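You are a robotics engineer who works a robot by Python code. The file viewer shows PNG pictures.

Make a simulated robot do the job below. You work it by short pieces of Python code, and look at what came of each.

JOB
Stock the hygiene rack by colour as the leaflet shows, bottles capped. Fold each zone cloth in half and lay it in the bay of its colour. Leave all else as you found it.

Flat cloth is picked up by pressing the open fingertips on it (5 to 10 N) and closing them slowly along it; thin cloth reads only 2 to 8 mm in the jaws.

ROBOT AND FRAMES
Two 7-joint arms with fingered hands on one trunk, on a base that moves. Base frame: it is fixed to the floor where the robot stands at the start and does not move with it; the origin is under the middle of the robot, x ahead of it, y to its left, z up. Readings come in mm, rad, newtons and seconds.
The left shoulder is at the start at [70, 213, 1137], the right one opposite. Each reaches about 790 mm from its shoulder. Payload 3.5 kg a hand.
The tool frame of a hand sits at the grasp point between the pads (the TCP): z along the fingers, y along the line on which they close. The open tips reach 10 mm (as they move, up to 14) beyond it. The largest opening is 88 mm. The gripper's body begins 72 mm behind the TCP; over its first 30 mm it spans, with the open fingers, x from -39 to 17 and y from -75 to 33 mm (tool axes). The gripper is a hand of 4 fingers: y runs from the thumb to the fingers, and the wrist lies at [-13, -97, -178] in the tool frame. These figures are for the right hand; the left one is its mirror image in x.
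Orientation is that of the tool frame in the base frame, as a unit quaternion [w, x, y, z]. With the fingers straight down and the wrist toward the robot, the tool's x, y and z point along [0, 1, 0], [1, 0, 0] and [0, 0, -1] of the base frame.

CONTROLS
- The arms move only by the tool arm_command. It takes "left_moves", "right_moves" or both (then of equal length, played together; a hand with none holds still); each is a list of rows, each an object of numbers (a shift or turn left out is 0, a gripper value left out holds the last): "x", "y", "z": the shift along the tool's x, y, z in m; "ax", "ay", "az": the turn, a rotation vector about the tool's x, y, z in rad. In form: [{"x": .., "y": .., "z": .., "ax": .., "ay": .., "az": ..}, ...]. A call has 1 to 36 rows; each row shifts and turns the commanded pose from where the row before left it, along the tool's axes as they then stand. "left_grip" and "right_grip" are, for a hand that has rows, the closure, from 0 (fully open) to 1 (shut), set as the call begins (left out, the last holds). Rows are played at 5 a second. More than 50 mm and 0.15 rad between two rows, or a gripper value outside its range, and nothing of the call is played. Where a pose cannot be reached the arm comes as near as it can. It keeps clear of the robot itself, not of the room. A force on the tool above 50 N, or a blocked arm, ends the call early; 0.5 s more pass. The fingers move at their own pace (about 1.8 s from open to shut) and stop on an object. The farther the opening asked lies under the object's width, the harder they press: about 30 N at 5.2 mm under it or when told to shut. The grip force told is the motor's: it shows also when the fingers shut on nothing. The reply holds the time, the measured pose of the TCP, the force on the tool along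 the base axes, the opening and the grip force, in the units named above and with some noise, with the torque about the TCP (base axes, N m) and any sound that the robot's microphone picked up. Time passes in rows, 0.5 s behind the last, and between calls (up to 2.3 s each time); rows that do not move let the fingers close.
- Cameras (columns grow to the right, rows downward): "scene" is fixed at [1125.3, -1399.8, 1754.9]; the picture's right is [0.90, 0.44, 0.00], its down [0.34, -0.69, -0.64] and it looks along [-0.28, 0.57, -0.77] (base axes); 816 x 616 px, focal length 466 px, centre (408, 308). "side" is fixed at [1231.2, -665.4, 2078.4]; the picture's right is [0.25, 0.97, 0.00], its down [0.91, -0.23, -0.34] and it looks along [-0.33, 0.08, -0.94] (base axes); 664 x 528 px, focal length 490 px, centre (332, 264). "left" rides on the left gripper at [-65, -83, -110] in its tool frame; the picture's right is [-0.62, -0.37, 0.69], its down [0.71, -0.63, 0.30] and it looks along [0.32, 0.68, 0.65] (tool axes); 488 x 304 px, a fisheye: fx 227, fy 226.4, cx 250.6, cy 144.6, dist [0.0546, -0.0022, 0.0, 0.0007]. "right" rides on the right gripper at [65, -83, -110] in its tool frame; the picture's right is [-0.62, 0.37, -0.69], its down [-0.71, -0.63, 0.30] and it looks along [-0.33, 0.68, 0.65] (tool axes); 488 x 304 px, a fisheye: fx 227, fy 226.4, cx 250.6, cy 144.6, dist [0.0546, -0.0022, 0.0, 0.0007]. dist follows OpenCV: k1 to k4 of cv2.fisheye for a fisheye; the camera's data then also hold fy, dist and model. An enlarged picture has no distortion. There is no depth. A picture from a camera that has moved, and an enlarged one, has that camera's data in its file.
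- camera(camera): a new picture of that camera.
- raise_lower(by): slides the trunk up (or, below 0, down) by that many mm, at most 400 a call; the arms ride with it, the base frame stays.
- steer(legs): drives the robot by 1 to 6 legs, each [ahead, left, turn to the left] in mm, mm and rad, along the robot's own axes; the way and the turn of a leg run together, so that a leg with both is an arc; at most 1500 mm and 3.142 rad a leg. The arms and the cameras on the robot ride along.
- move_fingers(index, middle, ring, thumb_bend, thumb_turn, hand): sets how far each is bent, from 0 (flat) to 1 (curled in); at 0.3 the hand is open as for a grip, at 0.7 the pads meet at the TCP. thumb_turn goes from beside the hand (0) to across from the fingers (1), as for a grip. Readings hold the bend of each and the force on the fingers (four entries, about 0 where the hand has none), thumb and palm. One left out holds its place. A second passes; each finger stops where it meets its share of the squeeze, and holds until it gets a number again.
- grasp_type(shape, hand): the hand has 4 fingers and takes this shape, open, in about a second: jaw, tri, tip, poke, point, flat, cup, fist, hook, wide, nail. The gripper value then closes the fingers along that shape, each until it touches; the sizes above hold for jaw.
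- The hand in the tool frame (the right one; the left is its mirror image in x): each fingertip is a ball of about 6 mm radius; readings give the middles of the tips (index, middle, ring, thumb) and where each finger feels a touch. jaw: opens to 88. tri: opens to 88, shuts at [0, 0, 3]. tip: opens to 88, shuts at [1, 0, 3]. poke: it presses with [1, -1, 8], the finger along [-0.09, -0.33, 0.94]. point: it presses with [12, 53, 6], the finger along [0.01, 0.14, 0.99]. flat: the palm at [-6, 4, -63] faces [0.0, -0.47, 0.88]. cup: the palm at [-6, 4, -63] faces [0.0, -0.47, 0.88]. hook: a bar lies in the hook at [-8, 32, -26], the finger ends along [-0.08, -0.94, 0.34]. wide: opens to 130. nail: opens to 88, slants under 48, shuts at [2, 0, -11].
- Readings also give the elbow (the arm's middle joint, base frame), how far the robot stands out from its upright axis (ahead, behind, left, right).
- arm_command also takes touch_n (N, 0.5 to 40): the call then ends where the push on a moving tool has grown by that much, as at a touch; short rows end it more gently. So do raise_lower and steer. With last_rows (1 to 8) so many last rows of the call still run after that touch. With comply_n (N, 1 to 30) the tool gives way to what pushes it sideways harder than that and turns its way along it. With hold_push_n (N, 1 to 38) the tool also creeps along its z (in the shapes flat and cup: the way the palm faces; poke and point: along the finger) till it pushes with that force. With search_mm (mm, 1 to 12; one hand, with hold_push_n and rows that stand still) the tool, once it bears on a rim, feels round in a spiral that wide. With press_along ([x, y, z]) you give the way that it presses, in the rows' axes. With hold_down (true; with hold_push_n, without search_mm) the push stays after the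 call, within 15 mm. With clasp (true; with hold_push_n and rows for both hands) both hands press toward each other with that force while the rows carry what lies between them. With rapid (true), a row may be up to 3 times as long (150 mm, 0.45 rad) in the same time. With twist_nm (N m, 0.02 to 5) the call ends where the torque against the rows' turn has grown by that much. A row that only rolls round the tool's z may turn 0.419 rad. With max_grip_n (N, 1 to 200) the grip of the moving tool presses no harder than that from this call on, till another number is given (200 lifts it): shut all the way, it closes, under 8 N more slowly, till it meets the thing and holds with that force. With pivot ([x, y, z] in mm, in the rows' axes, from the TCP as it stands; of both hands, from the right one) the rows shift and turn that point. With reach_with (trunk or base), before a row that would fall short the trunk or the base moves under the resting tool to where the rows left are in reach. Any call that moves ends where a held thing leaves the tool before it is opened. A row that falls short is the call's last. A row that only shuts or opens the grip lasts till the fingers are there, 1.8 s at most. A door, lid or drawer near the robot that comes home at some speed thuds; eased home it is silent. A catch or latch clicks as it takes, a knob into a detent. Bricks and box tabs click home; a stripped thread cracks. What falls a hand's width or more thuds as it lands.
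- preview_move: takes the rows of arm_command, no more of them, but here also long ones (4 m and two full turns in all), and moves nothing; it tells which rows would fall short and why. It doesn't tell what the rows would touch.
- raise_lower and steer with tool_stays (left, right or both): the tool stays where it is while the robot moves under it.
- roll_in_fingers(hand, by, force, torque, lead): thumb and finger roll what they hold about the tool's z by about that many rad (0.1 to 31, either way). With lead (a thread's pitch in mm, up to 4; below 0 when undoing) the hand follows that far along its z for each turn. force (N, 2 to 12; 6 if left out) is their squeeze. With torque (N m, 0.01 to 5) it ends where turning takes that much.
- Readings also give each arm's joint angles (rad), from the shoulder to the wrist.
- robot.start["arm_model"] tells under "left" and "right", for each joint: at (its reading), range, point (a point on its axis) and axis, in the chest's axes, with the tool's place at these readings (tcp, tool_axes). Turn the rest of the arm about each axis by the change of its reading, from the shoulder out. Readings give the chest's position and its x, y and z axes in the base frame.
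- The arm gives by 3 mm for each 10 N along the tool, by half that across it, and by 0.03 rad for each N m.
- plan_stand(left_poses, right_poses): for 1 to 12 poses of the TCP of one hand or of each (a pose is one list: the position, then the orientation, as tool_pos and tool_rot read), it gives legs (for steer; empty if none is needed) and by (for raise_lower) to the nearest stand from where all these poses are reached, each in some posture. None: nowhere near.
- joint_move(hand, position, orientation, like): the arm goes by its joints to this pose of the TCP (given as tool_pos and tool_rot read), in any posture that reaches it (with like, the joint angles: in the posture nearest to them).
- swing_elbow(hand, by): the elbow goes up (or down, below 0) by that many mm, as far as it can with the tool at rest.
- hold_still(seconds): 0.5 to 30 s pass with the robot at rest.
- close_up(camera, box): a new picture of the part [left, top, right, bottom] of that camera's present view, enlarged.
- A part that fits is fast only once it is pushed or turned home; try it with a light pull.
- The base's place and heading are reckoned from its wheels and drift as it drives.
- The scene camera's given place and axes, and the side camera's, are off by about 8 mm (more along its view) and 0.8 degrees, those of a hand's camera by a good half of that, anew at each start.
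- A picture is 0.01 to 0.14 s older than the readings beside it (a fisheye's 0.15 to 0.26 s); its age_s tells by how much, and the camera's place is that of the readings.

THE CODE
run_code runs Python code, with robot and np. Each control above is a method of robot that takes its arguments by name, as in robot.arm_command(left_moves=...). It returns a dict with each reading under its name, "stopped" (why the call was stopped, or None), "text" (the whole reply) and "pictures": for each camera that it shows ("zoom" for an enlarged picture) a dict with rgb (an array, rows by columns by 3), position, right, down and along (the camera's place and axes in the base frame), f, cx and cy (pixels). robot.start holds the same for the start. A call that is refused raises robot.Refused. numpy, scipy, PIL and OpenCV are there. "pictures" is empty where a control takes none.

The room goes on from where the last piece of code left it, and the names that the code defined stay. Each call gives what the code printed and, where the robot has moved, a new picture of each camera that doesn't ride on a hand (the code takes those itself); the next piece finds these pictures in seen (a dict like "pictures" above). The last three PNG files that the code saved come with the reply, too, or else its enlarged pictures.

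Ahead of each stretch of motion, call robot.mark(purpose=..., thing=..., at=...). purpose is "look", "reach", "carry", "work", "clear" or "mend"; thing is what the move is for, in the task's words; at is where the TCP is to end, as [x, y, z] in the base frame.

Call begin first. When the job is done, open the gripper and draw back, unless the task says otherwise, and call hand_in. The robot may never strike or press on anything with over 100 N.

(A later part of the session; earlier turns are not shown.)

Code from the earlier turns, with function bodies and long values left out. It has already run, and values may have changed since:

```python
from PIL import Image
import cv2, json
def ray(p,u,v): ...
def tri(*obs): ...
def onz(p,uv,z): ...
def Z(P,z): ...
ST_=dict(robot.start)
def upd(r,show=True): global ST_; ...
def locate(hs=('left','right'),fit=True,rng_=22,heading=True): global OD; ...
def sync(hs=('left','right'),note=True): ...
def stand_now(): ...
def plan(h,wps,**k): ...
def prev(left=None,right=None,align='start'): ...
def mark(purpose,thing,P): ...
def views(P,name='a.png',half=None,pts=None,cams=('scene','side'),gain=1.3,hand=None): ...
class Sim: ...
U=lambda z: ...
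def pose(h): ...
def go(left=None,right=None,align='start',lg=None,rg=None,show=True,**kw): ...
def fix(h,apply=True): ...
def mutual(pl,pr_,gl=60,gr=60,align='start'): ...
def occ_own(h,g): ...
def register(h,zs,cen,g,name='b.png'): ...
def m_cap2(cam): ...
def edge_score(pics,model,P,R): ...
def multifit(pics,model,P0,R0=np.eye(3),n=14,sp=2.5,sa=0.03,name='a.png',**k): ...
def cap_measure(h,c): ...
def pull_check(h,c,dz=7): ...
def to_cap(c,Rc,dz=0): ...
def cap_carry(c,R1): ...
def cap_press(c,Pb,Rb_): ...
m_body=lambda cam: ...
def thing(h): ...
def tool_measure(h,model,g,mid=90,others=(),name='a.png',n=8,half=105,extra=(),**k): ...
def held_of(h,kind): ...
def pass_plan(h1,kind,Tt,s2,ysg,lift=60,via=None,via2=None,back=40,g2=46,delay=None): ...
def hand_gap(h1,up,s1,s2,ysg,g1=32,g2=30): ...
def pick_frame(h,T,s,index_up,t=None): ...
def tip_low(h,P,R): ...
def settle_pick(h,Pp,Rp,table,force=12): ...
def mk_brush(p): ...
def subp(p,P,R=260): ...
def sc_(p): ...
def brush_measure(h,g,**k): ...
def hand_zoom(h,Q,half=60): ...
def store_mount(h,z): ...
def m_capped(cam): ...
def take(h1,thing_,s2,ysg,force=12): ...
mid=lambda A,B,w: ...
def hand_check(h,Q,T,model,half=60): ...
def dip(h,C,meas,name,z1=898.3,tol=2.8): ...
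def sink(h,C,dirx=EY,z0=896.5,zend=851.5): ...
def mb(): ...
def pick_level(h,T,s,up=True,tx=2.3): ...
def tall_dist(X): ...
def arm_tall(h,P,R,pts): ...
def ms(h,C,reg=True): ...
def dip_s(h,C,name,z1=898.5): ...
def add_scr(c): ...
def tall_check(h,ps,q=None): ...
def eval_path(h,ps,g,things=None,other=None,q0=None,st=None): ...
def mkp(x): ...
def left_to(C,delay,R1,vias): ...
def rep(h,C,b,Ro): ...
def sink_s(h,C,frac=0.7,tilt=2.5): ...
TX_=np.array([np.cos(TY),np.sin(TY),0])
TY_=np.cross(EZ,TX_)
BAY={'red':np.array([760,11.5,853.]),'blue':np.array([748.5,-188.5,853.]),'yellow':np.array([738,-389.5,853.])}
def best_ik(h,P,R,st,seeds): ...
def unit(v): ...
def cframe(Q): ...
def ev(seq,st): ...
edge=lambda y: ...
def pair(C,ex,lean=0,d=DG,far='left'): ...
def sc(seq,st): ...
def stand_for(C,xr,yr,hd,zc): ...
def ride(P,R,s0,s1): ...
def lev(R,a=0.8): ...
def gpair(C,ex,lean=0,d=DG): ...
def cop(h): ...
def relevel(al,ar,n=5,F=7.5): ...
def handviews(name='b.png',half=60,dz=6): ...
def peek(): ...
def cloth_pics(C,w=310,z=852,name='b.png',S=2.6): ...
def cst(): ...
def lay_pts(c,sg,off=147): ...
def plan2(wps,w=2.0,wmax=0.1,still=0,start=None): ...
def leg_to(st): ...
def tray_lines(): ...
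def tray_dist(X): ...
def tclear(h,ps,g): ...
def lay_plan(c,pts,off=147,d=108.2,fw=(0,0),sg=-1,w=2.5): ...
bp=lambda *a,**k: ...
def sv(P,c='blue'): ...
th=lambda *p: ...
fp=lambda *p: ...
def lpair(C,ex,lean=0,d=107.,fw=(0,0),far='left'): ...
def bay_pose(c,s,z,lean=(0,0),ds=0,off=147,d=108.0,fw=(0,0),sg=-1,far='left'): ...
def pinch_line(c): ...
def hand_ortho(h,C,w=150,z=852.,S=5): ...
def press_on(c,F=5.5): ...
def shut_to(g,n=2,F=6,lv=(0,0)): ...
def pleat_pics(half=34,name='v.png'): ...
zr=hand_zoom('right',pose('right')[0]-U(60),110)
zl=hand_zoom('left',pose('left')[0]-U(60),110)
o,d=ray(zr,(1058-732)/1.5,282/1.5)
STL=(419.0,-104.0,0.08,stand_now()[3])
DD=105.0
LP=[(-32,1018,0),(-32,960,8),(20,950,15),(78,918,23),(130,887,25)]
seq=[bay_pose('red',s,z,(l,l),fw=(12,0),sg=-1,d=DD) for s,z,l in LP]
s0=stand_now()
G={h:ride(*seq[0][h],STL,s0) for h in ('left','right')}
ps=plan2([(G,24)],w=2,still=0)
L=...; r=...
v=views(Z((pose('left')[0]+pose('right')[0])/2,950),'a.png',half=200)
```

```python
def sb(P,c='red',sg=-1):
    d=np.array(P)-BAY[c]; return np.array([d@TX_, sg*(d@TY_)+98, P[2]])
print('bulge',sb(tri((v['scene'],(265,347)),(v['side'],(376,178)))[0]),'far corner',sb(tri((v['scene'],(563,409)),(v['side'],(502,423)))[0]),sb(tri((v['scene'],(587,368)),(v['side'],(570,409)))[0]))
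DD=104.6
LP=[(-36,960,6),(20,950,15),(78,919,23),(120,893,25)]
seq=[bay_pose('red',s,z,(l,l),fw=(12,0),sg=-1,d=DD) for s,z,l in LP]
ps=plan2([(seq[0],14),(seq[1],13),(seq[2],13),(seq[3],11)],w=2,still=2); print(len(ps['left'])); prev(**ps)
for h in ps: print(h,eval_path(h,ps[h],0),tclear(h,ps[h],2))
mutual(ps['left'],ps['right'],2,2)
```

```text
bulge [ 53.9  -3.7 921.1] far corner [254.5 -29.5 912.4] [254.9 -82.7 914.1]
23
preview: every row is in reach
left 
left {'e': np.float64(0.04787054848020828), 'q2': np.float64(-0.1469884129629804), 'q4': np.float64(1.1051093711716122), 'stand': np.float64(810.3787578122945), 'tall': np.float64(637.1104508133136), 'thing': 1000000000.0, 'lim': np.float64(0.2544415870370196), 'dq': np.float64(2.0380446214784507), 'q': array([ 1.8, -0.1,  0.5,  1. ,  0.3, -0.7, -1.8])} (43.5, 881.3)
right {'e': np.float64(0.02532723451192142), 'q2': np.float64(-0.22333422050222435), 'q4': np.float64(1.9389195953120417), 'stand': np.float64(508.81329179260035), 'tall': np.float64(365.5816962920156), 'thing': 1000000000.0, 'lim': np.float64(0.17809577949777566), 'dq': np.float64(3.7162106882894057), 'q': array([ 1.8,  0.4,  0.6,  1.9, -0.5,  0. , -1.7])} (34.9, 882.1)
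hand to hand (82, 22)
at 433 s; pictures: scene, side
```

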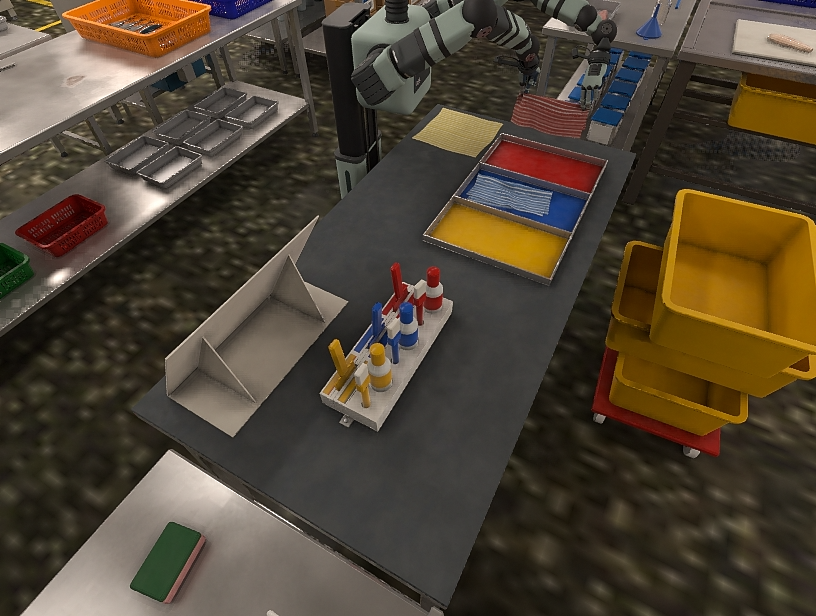

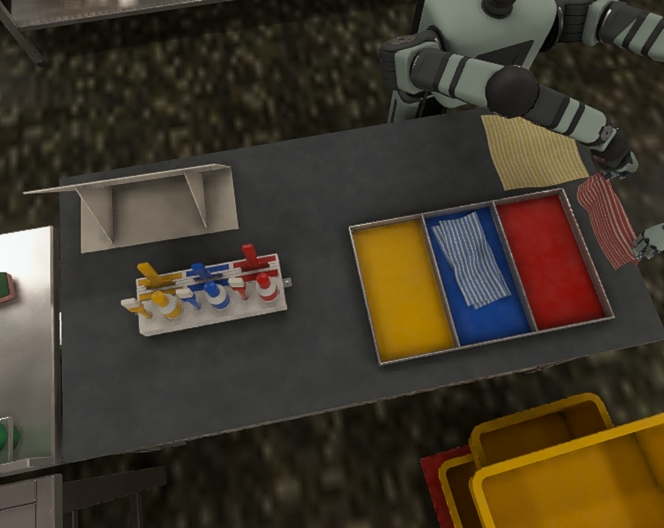

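```python
LP=[(-48,975,6),(-40,958,9),(20,950,15),(78,919,23),(120,893,25)]
seq=[bay_pose('red',s,z,(l,l),fw=(12,0),sg=-1,d=DD) for s,z,l in LP]
ps=plan2([(seq[0],14),(seq[1],12),(seq[2],13),(seq[3],13),(seq[4],11)],w=2,still=2); print(len(ps['left'])); prev(**ps)
print(eval_path('right',ps['right'],0))
mark('carry','red cloth',seq[-1]['left'][0])
r=go(**ps); cst()
MR=BAY['red']+TX_*147
a,b=cloth_pics(MR,w=330,z=856,S=2.3); handviews('v.png',half=110,dz=30)
v=views(Z(MR,870),'a.png',half=190)
```

```text
23
preview: every row is in reach
left 
{'e': np.float64(0.027031746299309045), 'q2': np.float64(-0.2246458464318661), 'q4': np.float64(1.9388049073693991), 'stand': np.float64(508.8132924594926), 'tall': np.float64(366.0375303159911), 'thing': 1000000000.0, 'lim': np.float64(0.1767841535681339), 'dq': np.float64(3.725158193706581), 'q': array([ 1.8,  0.4,  0.6,  1.9, -0.5,  0. , -1.7])}
t 437.9 stopped: None {}
   left at [1009.9  -24.   893.3] off [-0.6 -0.9  1. ] 0.31 deg F [-1.6, 0.9, 0.1] gap 1.4 ff [0.1, 0.0, 0.1, 0.1, 0.0, 0.0] elbow [ 750.8   80.8 1253.3] q [1.876, -0.15, 0.436, 1.004, 0.216, -0.677, -1.721]
   right at [801.2 -13.1 893.1] off [-0.1 -1.3  0.4] 0.39 deg F [3.0, -0.1, -0.3] gap 0.1 ff [0.0, 0.0, 0.0, 0.0, 0.1, 0.1] elbow [ 783.4 -375.8 1227.1] q [1.785, 0.353, 0.567, 1.948, -0.464, 0.042, -1.662]
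left meanF [-2.52, 0.47, 0.08] T [0.01, 0.05, 0.01] cop -10.0 tips [[-8.4, 8.1, 4.4], [9.3, 6.2, 2.1], [-1.1, 2.9, -1.4]] grip 30.2
right meanF [2.55, 0.15, -0.34] T [-0.01, -0.04, -0.02] cop -10.0 tips [[9.0, 9.1, 3.6], [-8.4, -2.0, 0.1], [3.9, 1.0, 0.6]] grip 30.8
at 441 s; pictures: scene, side, b.png, v.png, a.png
```

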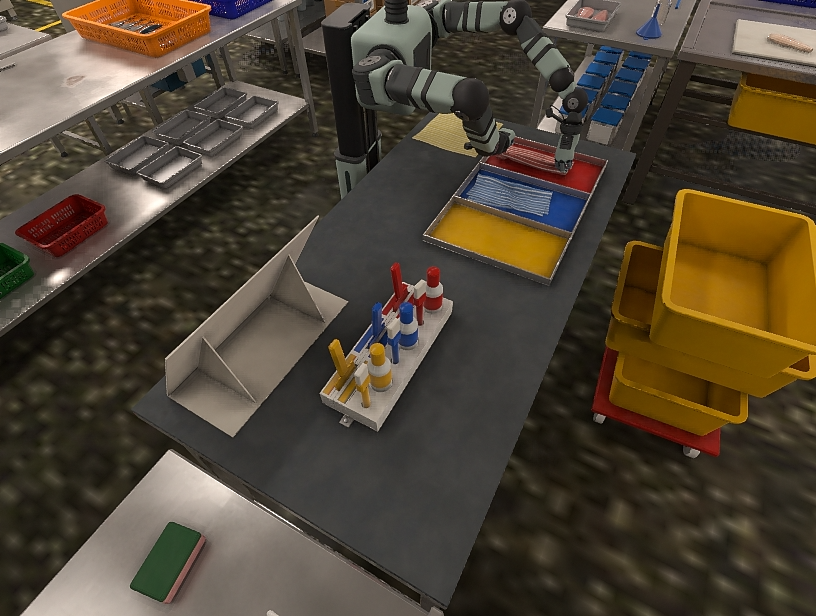

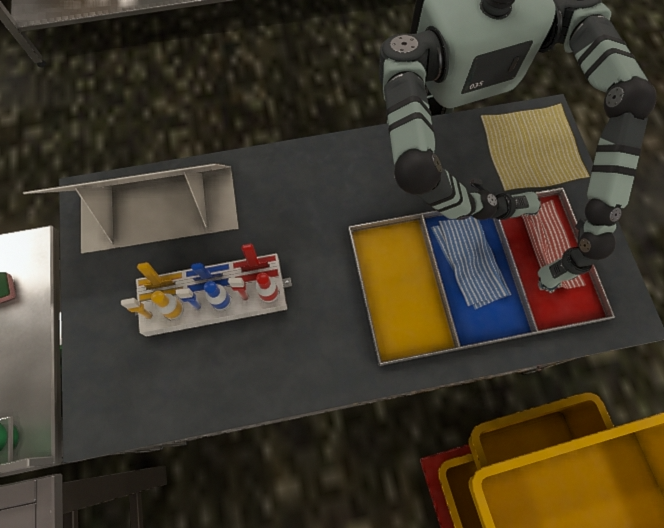

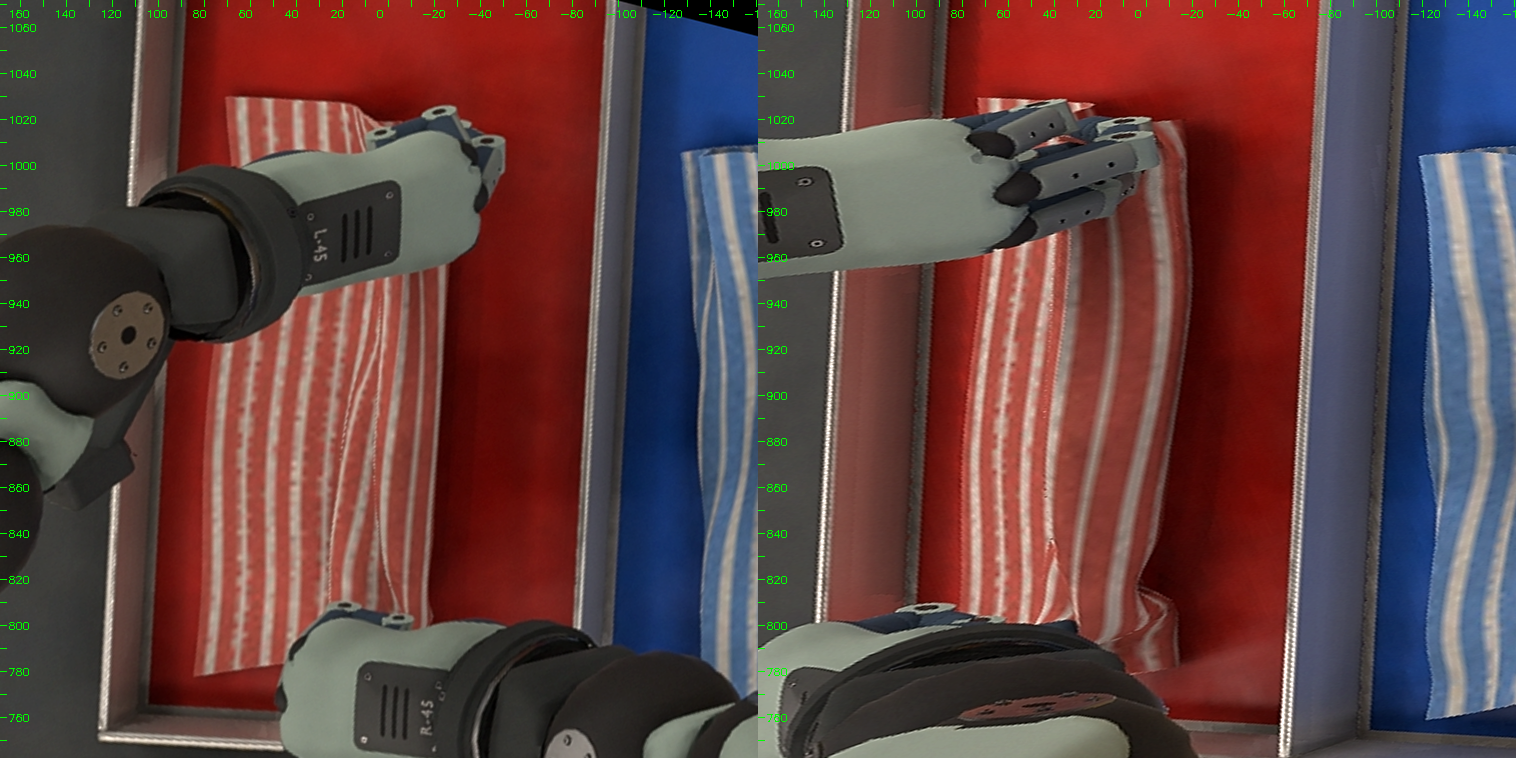

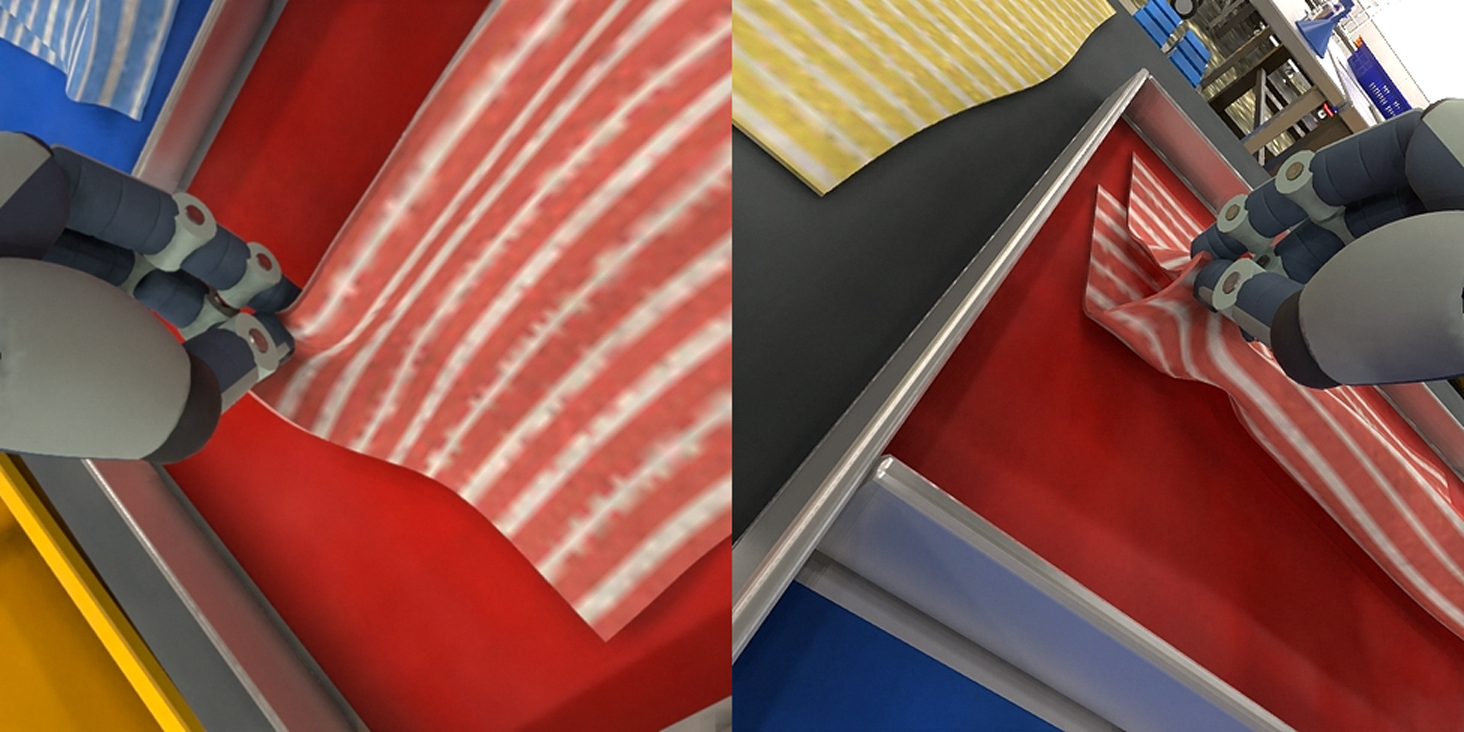

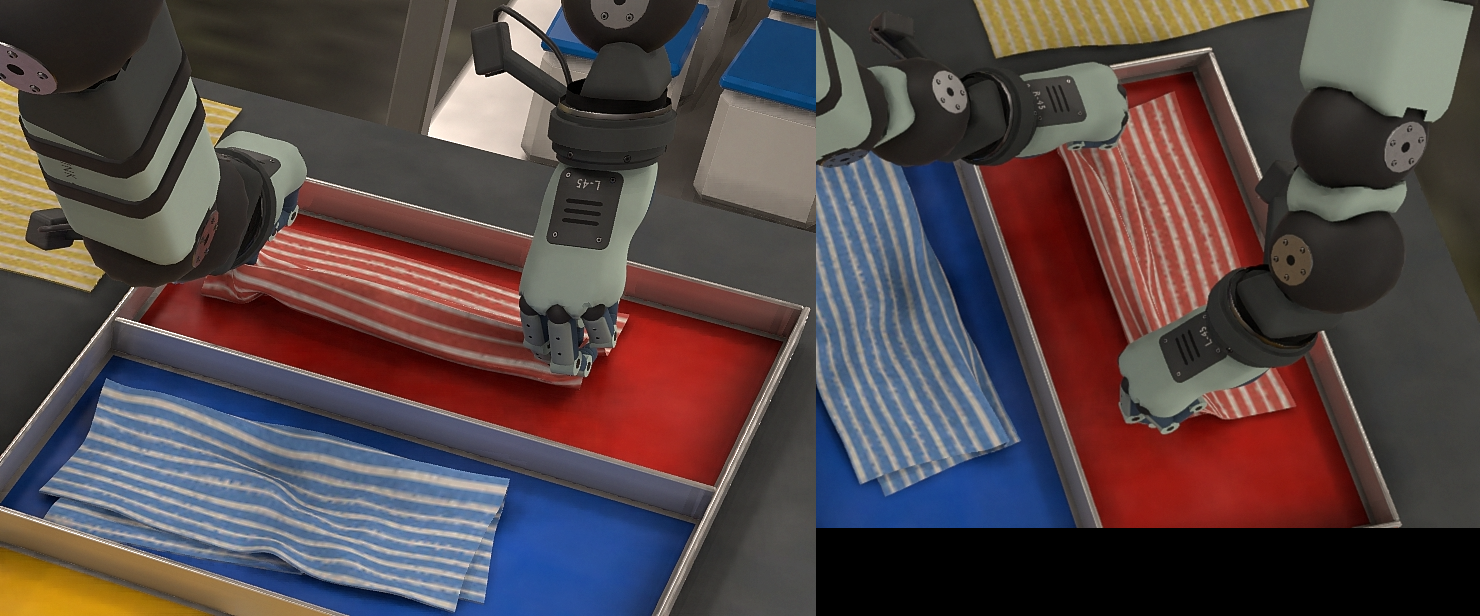

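```python
def near_pic(c='red',sg=-1,name='v.png',s=45,x=22,half=60,h='right'):
    P=BAY[c]+TX_*x+sg*TY_*(s-98); P=Z(P,856)
    z=hand_zoom(h,P,half); im=cv2.resize(np.clip(z['rgb']*1.5,0,255).astype(np.uint8),None,fx=2,fy=2,interpolation=cv2.INTER_CUBIC)
    Image.fromarray(im).save(name); return z
z=hand_zoom('right',pose('right')[0]-U(30),110)
for nm,uv,zz in (('under',(1098,184),854.5),('top',(1134,151),857),('top',(1134,151),862)):
    print(nm,sb(onz(z,((uv[0]-732)/1.5,uv[1]/1.5),zz)))
print('top near',sb(tri((v['side'],(1174-816,92)),(z,((1134-732)/1.5,151/1.5)))[0]))
zl=hand_zoom('left',pose('left')[0]-U(30),110)
print('top far',sb(tri((v['side'],(1295-816,406)),(zl,(605/1.5,641/1.5)))[0]))
z=near_pic()
```

```text
under [  7.8  57.2 854.5]
top [ 13.1  20.6 857. ]
top [ 11.1  31.2 862. ]
top near [ 13.9  23.7 857.2]
top far [266.5  23.7 855.7]
at 441 s; pictures: v.png
```

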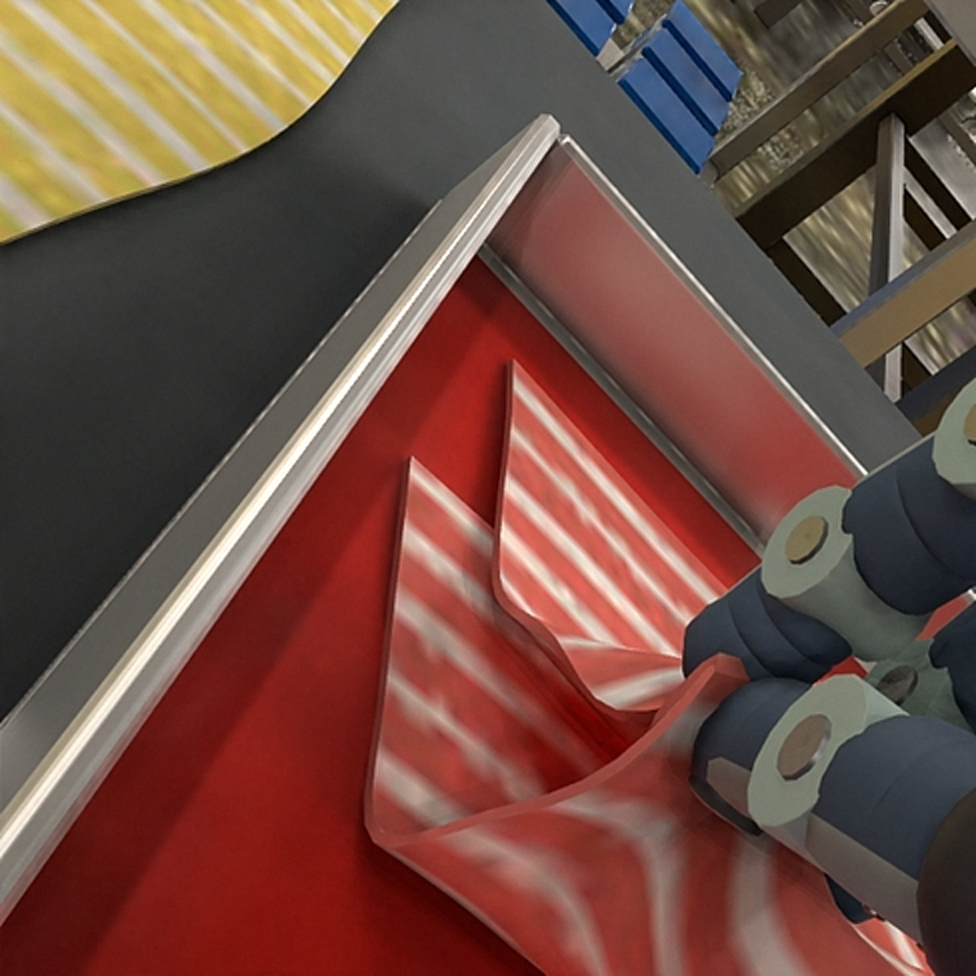

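```python
seq=[bay_pose('red',s,z,(l,l),fw=(12,0),sg=-1,d=DD) for s,z,l in [(132,890,25),(142,884,25)]]
ps=plan2([(seq[0],8),(seq[1],8)],w=1.5,still=1); print(len(ps['left'])); prev(**ps)
for h in ps: print(h,eval_path(h,ps[h],0)['q2'],tclear(h,ps[h],2),tclear(h,ps[h][-1:],60))
mark('work','red cloth',seq[-1]['left'][0])
r=go(**ps); cst()
a,b=cloth_pics(MR,w=330,z=856,S=2.3); zl=near_pic(name='a.png',h='left',x=262,s=70,half=70); z=near_pic(s=65)
```

```text
6
preview: every row is in reach
left 
left -0.20565351506445723 (22.9, 872.3) (4.2, 860.3)
right 0.3555885659928614 (24.8, 873.1) (6.0, 860.7)
t 442.6 stopped: None {}
   left at [1008.9  -46.1  883.6] off [-0.2 -1.3 -1.2] 0.36 deg F [-1.9, 0.4, 0.1] gap 1.4 ff [0.0, 0.0, 0.1, 0.0, 0.0, 0.1] elbow [ 750.6   67.1 1241.9] q [1.836, -0.204, 0.438, 0.946, 0.223, -0.681, -1.695]
   right at [800.  -35.2 883.7] off [ 0.  -1.4 -0.7] 0.22 deg F [2.3, 1.0, -0.7] gap 0.1 ff [0.0, 0.1, 0.1, 0.0, 0.0, 0.0] elbow [ 780.2 -388.9 1223.6] q [1.778, 0.4, 0.52, 1.962, -0.492, 0.014, -1.719]
left meanF [-2.52, 0.47, 0.08] T [-0.01, 0.04, 0.03] cop 10.0 tips [[-8.4, 8.1, 4.4], [9.3, 6.2, 2.1], [-1.1, 2.9, -1.4]] grip 30.1
right meanF [2.55, 0.15, -0.34] T [-0.02, -0.01, 0.04] cop -20.0 tips [[9.0, 9.1, 3.6], [-8.4, -2.0, 0.1], [3.9, 1.0, 0.6]] grip 29.9
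at 443 s; pictures: scene, side, b.png, a.png, v.png
```

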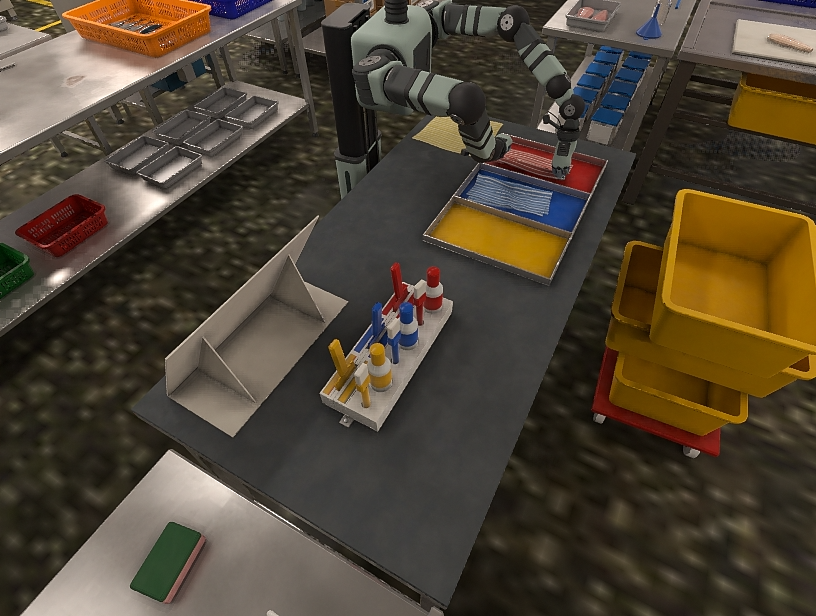

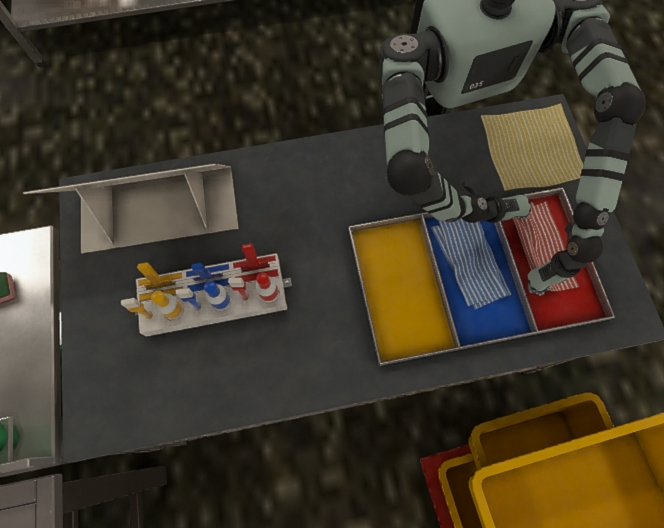

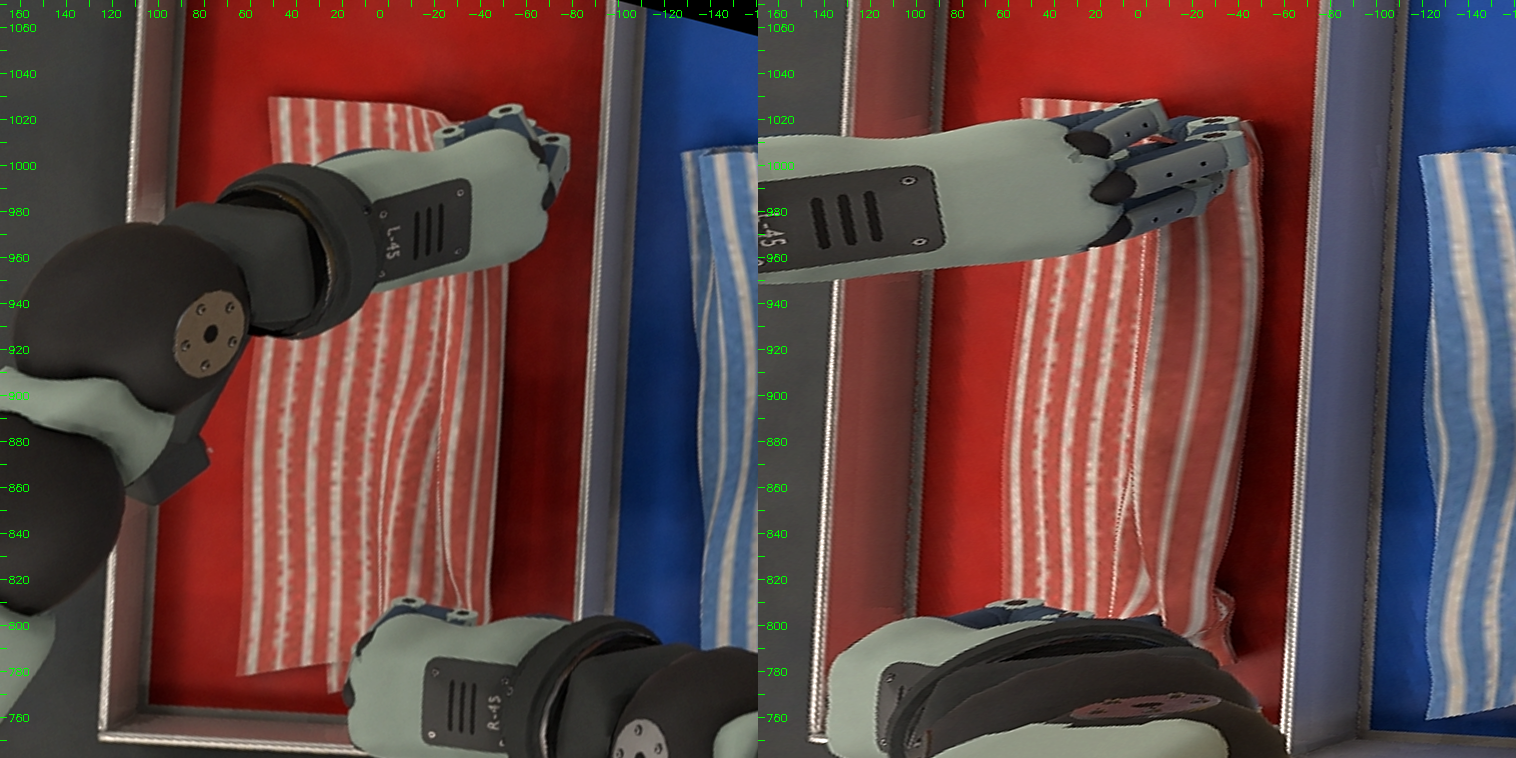

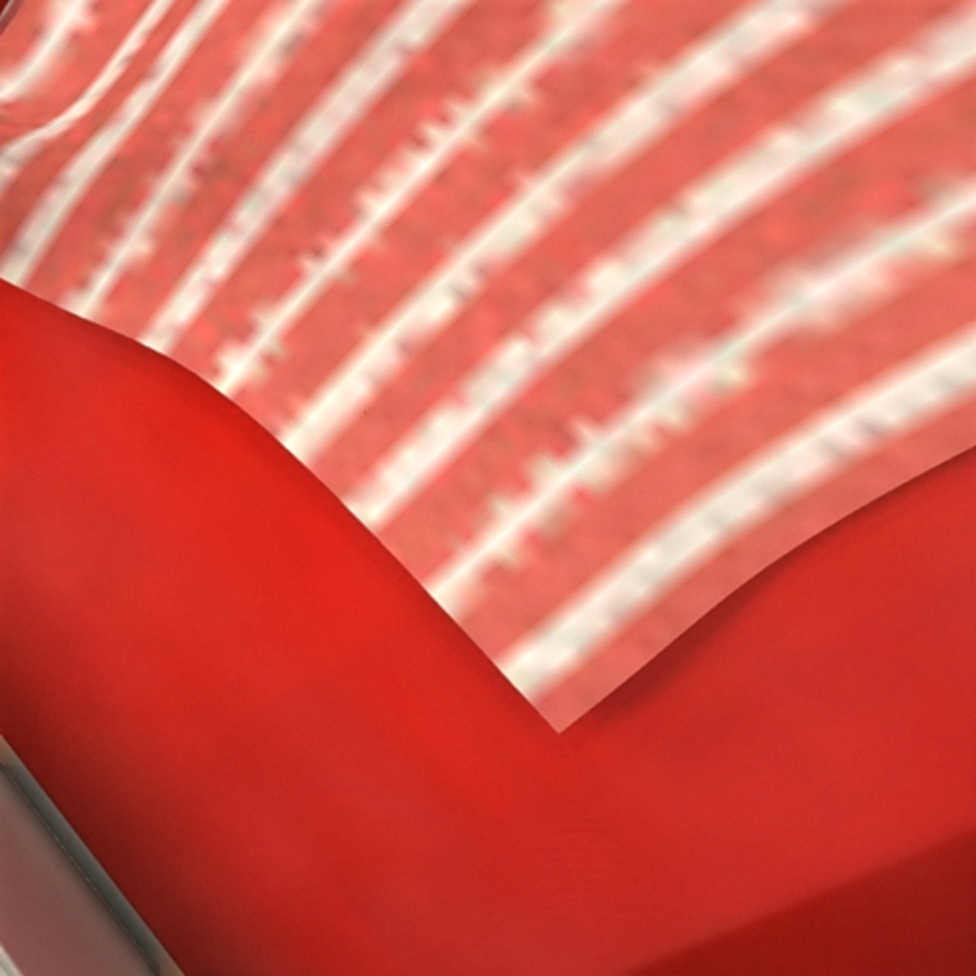

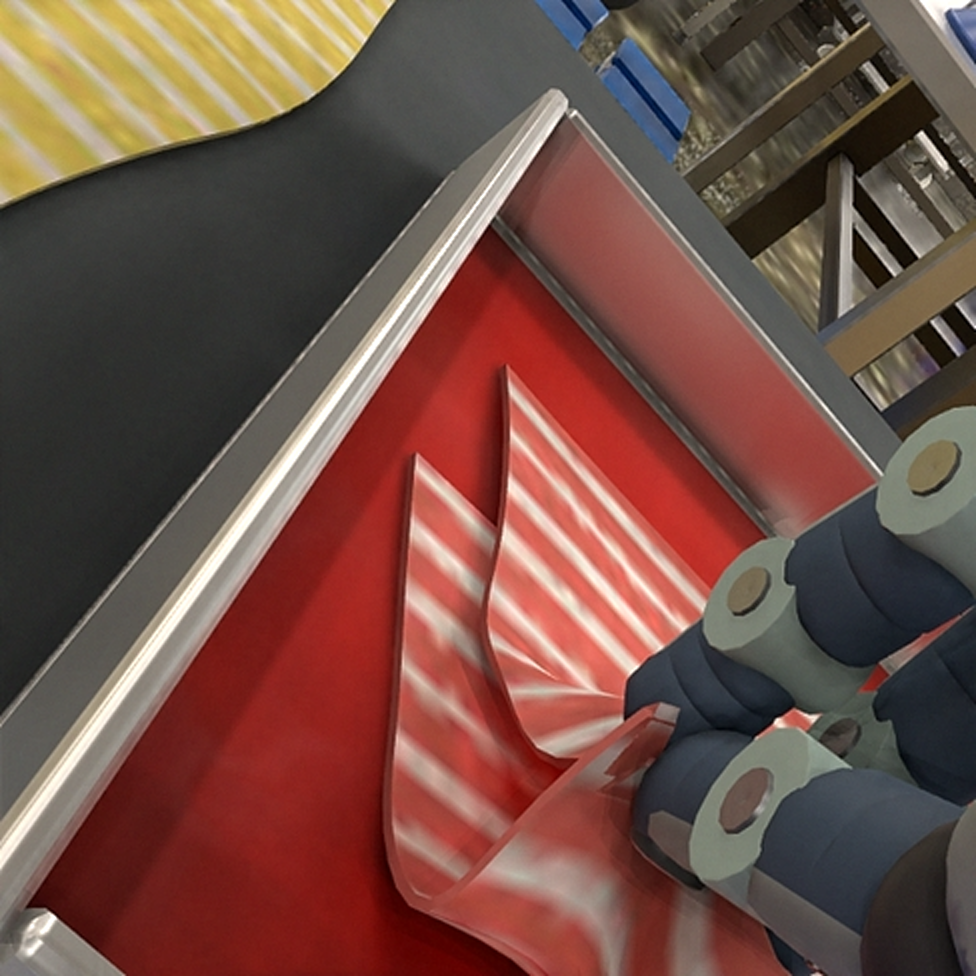

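```python
seq=[bay_pose('red',s,z,(l,l),fw=(12,0),sg=-1,d=DD) for s,z,l in [(100,883,28)]]
ps=plan2([(seq[0],8)],w=1.5,still=1); print(len(ps['left'])); prev(**ps)
for h in ps: print(h,eval_path(h,ps[h],0)['q2'],tclear(h,ps[h],2),tclear(h,ps[h][-1:],60))
```

```text
8
preview: every row is in reach
left 
left -0.20612352855297755 (23.4, 871.1) (36.2, 857.7)
right 0.31185072353306964 (25.4, 871.9) (33.6, 858.1)
at 443 s; pictures: scene, side
```

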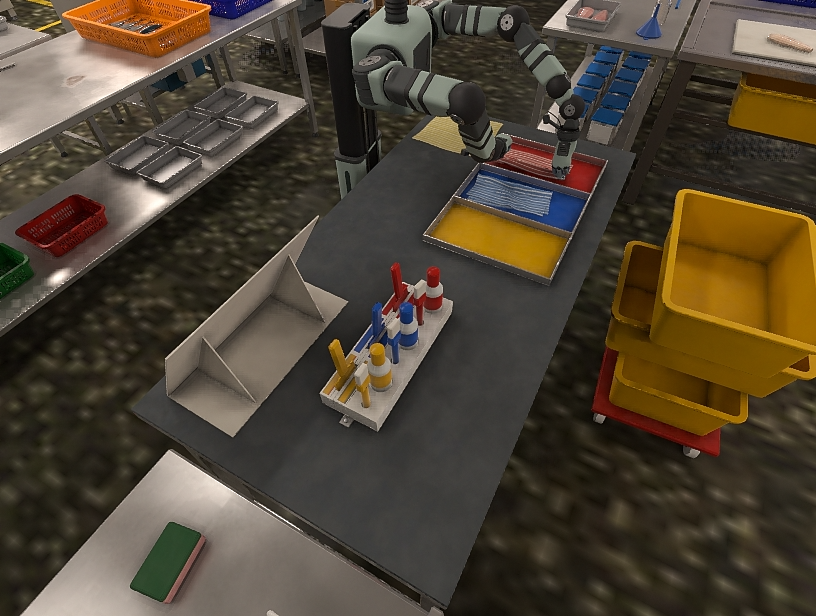

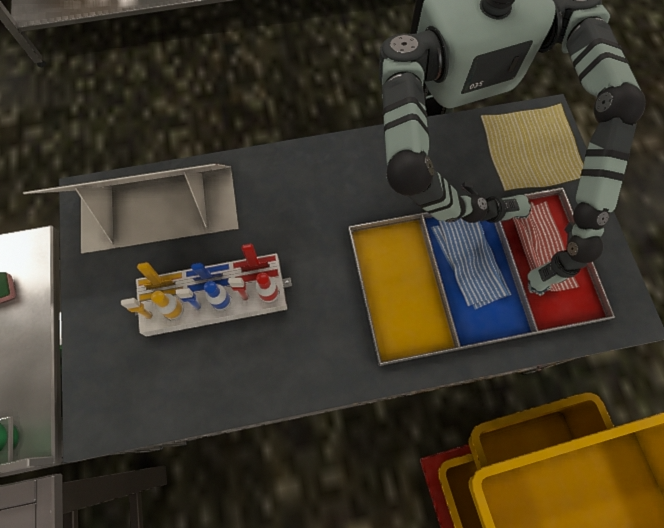

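```python
st=stand_now()
for s,z in ((100,886),(80,886),(60,888)):
    for l in (25,32,40,48,55):
        G=bay_pose('red',s,z,(l,l),fw=(12,0),sg=-1,d=DD); o=[]
        for h in ('left','right'):
            ps_=plan(h,[(G[h][0],G[h][1],10)]) if False else plan2([(G,10)],w=1)[h]
            e=eval_path(h,ps_,0); o.append((h,round(e['e'],1),np.round(e['q'],2).tolist(),round(e['lim'],2),tclear(h,ps_[-1:],2),tclear(h,ps_[-1:],60)))
        print(s,l,*o)
```

```text
100 25 ('left', np.float64(0.0), [1.85, -0.12, 0.41, 0.99, 0.19, -0.68, -1.75], np.float64(0.2), (55.7, 874.3), (39.5, 862.3)) ('right', np.float64(0.1), [1.75, 0.29, 0.6, 1.88, -0.45, 0.06, -1.63], np.float64(0.57), (32.4, 875.1), (34.5, 862.7))
100 32 ('left', np.float64(0.0), [1.85, -0.21, 0.35, 0.95, 0.26, -0.71, -1.74], np.float64(0.19), (51.3, 873.8), (35.1, 858.7)) ('right', np.float64(0.1), [1.65, 0.34, 0.6, 1.85, -0.58, 0.01, -1.72], np.float64(0.57), (32.6, 874.6), (33.7, 859.1))
100 40 ('left', np.float64(0.0), [1.82, -0.33, 0.26, 0.87, 0.34, -0.76, -1.72], np.float64(0.07), (45.0, 873.4), (31.5, 855.0)) ('right', np.float64(0.0), [1.54, 0.38, 0.61, 1.79, -0.71, -0.07, -1.8], np.float64(0.58), (19.3, 874.1), (19.3, 855.3))
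100 48 ('left', np.float64(10.3), [1.7, -0.37, 0.48, 0.65, 0.86, -0.69, -2.13], np.float64(0.03), (37.4, 873.1), (30.3, 851.7)) ('right', np.float64(0.0), [1.42, 0.4, 0.64, 1.71, -0.85, -0.17, -1.84], np.float64(0.58), (2.1, 872.4), (2.1, 852.0))
100 55 ('left', np.float64(111.2), [1.58, -0.37, 0.68, 0.48, 1.32, -0.55, -2.47], np.float64(0.03), (30.7, 872.9), (26.4, 849.3)) ('right', np.float64(0.0), [1.3, 0.41, 0.68, 1.61, -0.96, -0.26, -1.85], np.float64(0.51), (-8.0, 854.9), (-8.0, 849.6))
80 25 ('left', np.float64(0.0), [1.86, -0.08, 0.39, 1.01, 0.17, -0.68, -1.77], np.float64(0.2), (67.5, 874.3), (45.5, 862.3)) ('right', np.float64(0.1), [1.73, 0.24, 0.63, 1.84, -0.43, 0.08, -1.59], np.float64(0.57), (32.4, 875.1), (34.5, 862.7))
80 32 ('left', np.float64(0.1), [1.86, -0.17, 0.34, 0.98, 0.24, -0.69, -1.76], np.float64(0.2), (67.7, 873.8), (48.9, 858.7)) ('right', np.float64(0.1), [1.64, 0.29, 0.63, 1.81, -0.56, 0.03, -1.69], np.float64(0.57), (32.6, 874.6), (33.7, 859.1))
80 40 ('left', np.float64(0.1), [1.84, -0.29, 0.26, 0.92, 0.32, -0.73, -1.75], np.float64(0.12), (61.0, 873.4), (50.9, 855.0)) ('right', np.float64(0.1), [1.53, 0.33, 0.64, 1.76, -0.7, -0.04, -1.78], np.float64(0.58), (19.3, 874.1), (19.3, 855.3))
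80 48 ('left', np.float64(0.1), [1.75, -0.37, 0.29, 0.76, 0.62, -0.77, -1.93], np.float64(0.03), (52.6, 873.1), (49.0, 851.7)) ('right', np.float64(0.0), [1.4, 0.35, 0.67, 1.68, -0.83, -0.14, -1.82], np.float64(0.58), (2.1, 872.4), (2.1, 852.0))
80 55 ('left', np.float64(51.0), [1.59, -0.37, 0.6, 0.48, 1.2, -0.57, -2.42], np.float64(0.03), (44.1, 872.9), (44.1, 849.3)) ('right', np.float64(0.0), [1.29, 0.36, 0.71, 1.58, -0.94, -0.23, -1.84], np.float64(0.52), (-8.0, 854.9), (-8.0, 849.6))
60 25 ('left', np.float64(0.0), [1.87, -0.04, 0.38, 1.03, 0.16, -0.68, -1.8], np.float64(0.2), (48.2, 876.3), (30.0, 864.3)) ('right', np.float64(0.1), [1.72, 0.19, 0.66, 1.8, -0.41, 0.09, -1.55], np.float64(0.57), (33.0, 877.1), (30.5, 864.7))
60 32 ('left', np.float64(0.1), [1.88, -0.13, 0.33, 1.01, 0.23, -0.69, -1.78], np.float64(0.2), (48.5, 875.8), (33.9, 860.7)) ('right', np.float64(0.1), [1.63, 0.24, 0.66, 1.78, -0.54, 0.06, -1.66], np.float64(0.57), (33.3, 876.6), (33.9, 861.1))
60 40 ('left', np.float64(0.0), [1.86, -0.24, 0.25, 0.96, 0.31, -0.71, -1.77], np.float64(0.16), (49.0, 875.4), (38.7, 857.0)) ('right', np.float64(0.1), [1.52, 0.28, 0.67, 1.72, -0.68, -0.01, -1.75], np.float64(0.57), (21.2, 876.1), (21.2, 857.3))
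60 48 ('left', np.float64(0.0), [1.82, -0.36, 0.16, 0.88, 0.39, -0.76, -1.76], np.float64(0.04), (49.6, 875.1), (43.6, 853.7)) ('right', np.float64(0.0), [1.4, 0.3, 0.69, 1.64, -0.81, -0.11, -1.8], np.float64(0.58), (3.7, 874.4), (3.7, 854.0))
60 55 ('left', np.float64(9.8), [1.67, -0.37, 0.42, 0.62, 0.95, -0.66, -2.22], np.float64(0.03), (50.1, 874.9), (47.9, 851.3)) ('right', np.float64(0.0), [1.29, 0.31, 0.73, 1.55, -0.92, -0.2, -1.82], np.float64(0.54), (-7.4, 856.9), (-7.4, 851.6))
at 443 s; pictures: none, as the robot has not moved
```

```python
G=bay_pose('red',96,886,(33,36),fw=(12,0),sg=-1,d=DD)
ps=plan2([(G,8)],w=1.5,still=1); print(len(ps['left'])); prev(**ps)
mark('work','red cloth',G['left'][0])
r=go(**ps); cst()
a,b=cloth_pics(MR,w=330,z=856,S=2.3); v=views(Z(MR,870),'a.png',half=170); z=near_pic(s=45,half=70)
```

```text
9
preview: every row is in reach
left 
t 444.5 stopped: None {}
   left at [1011.4    0.2  886.2] off [-0.  -0.4  0.6] 0.28 deg F [-1.9, -0.6, -0.3] gap 1.4 ff [0.1, 0.0, 0.0, 0.0, 0.0, 0.0] elbow [ 749.9   65.1 1247.3] q [1.871, -0.213, 0.342, 0.981, 0.255, -0.691, -1.726]
   right at [802.9  11.3 886.5] off [ 1.2 -0.   1.4] 0.24 deg F [2.3, 0.2, 0.2] gap 0.1 ff [0.0, 0.1, 0.1, 0.0, 0.0, 0.0] elbow [ 786.6 -369.7 1176.9] q [1.602, 0.351, 0.604, 1.829, -0.651, -0.014, -1.77]
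left meanF [-2.52, 0.47, 0.08] T [0.01, -0.02, 0.02] cop -10.0 tips [[-8.4, 8.1, 4.4], [9.3, 6.2, 2.1], [-1.1, 2.9, -1.4]] grip 30.0
right meanF [2.55, 0.15, -0.34] T [0.0, 0.01, 0.01] cop 0.0 tips [[9.0, 9.1, 3.6], [-8.4, -2.0, 0.1], [3.9, 1.0, 0.6]] grip 29.5
at 445 s; pictures: scene, side, b.png, a.png, v.png
```

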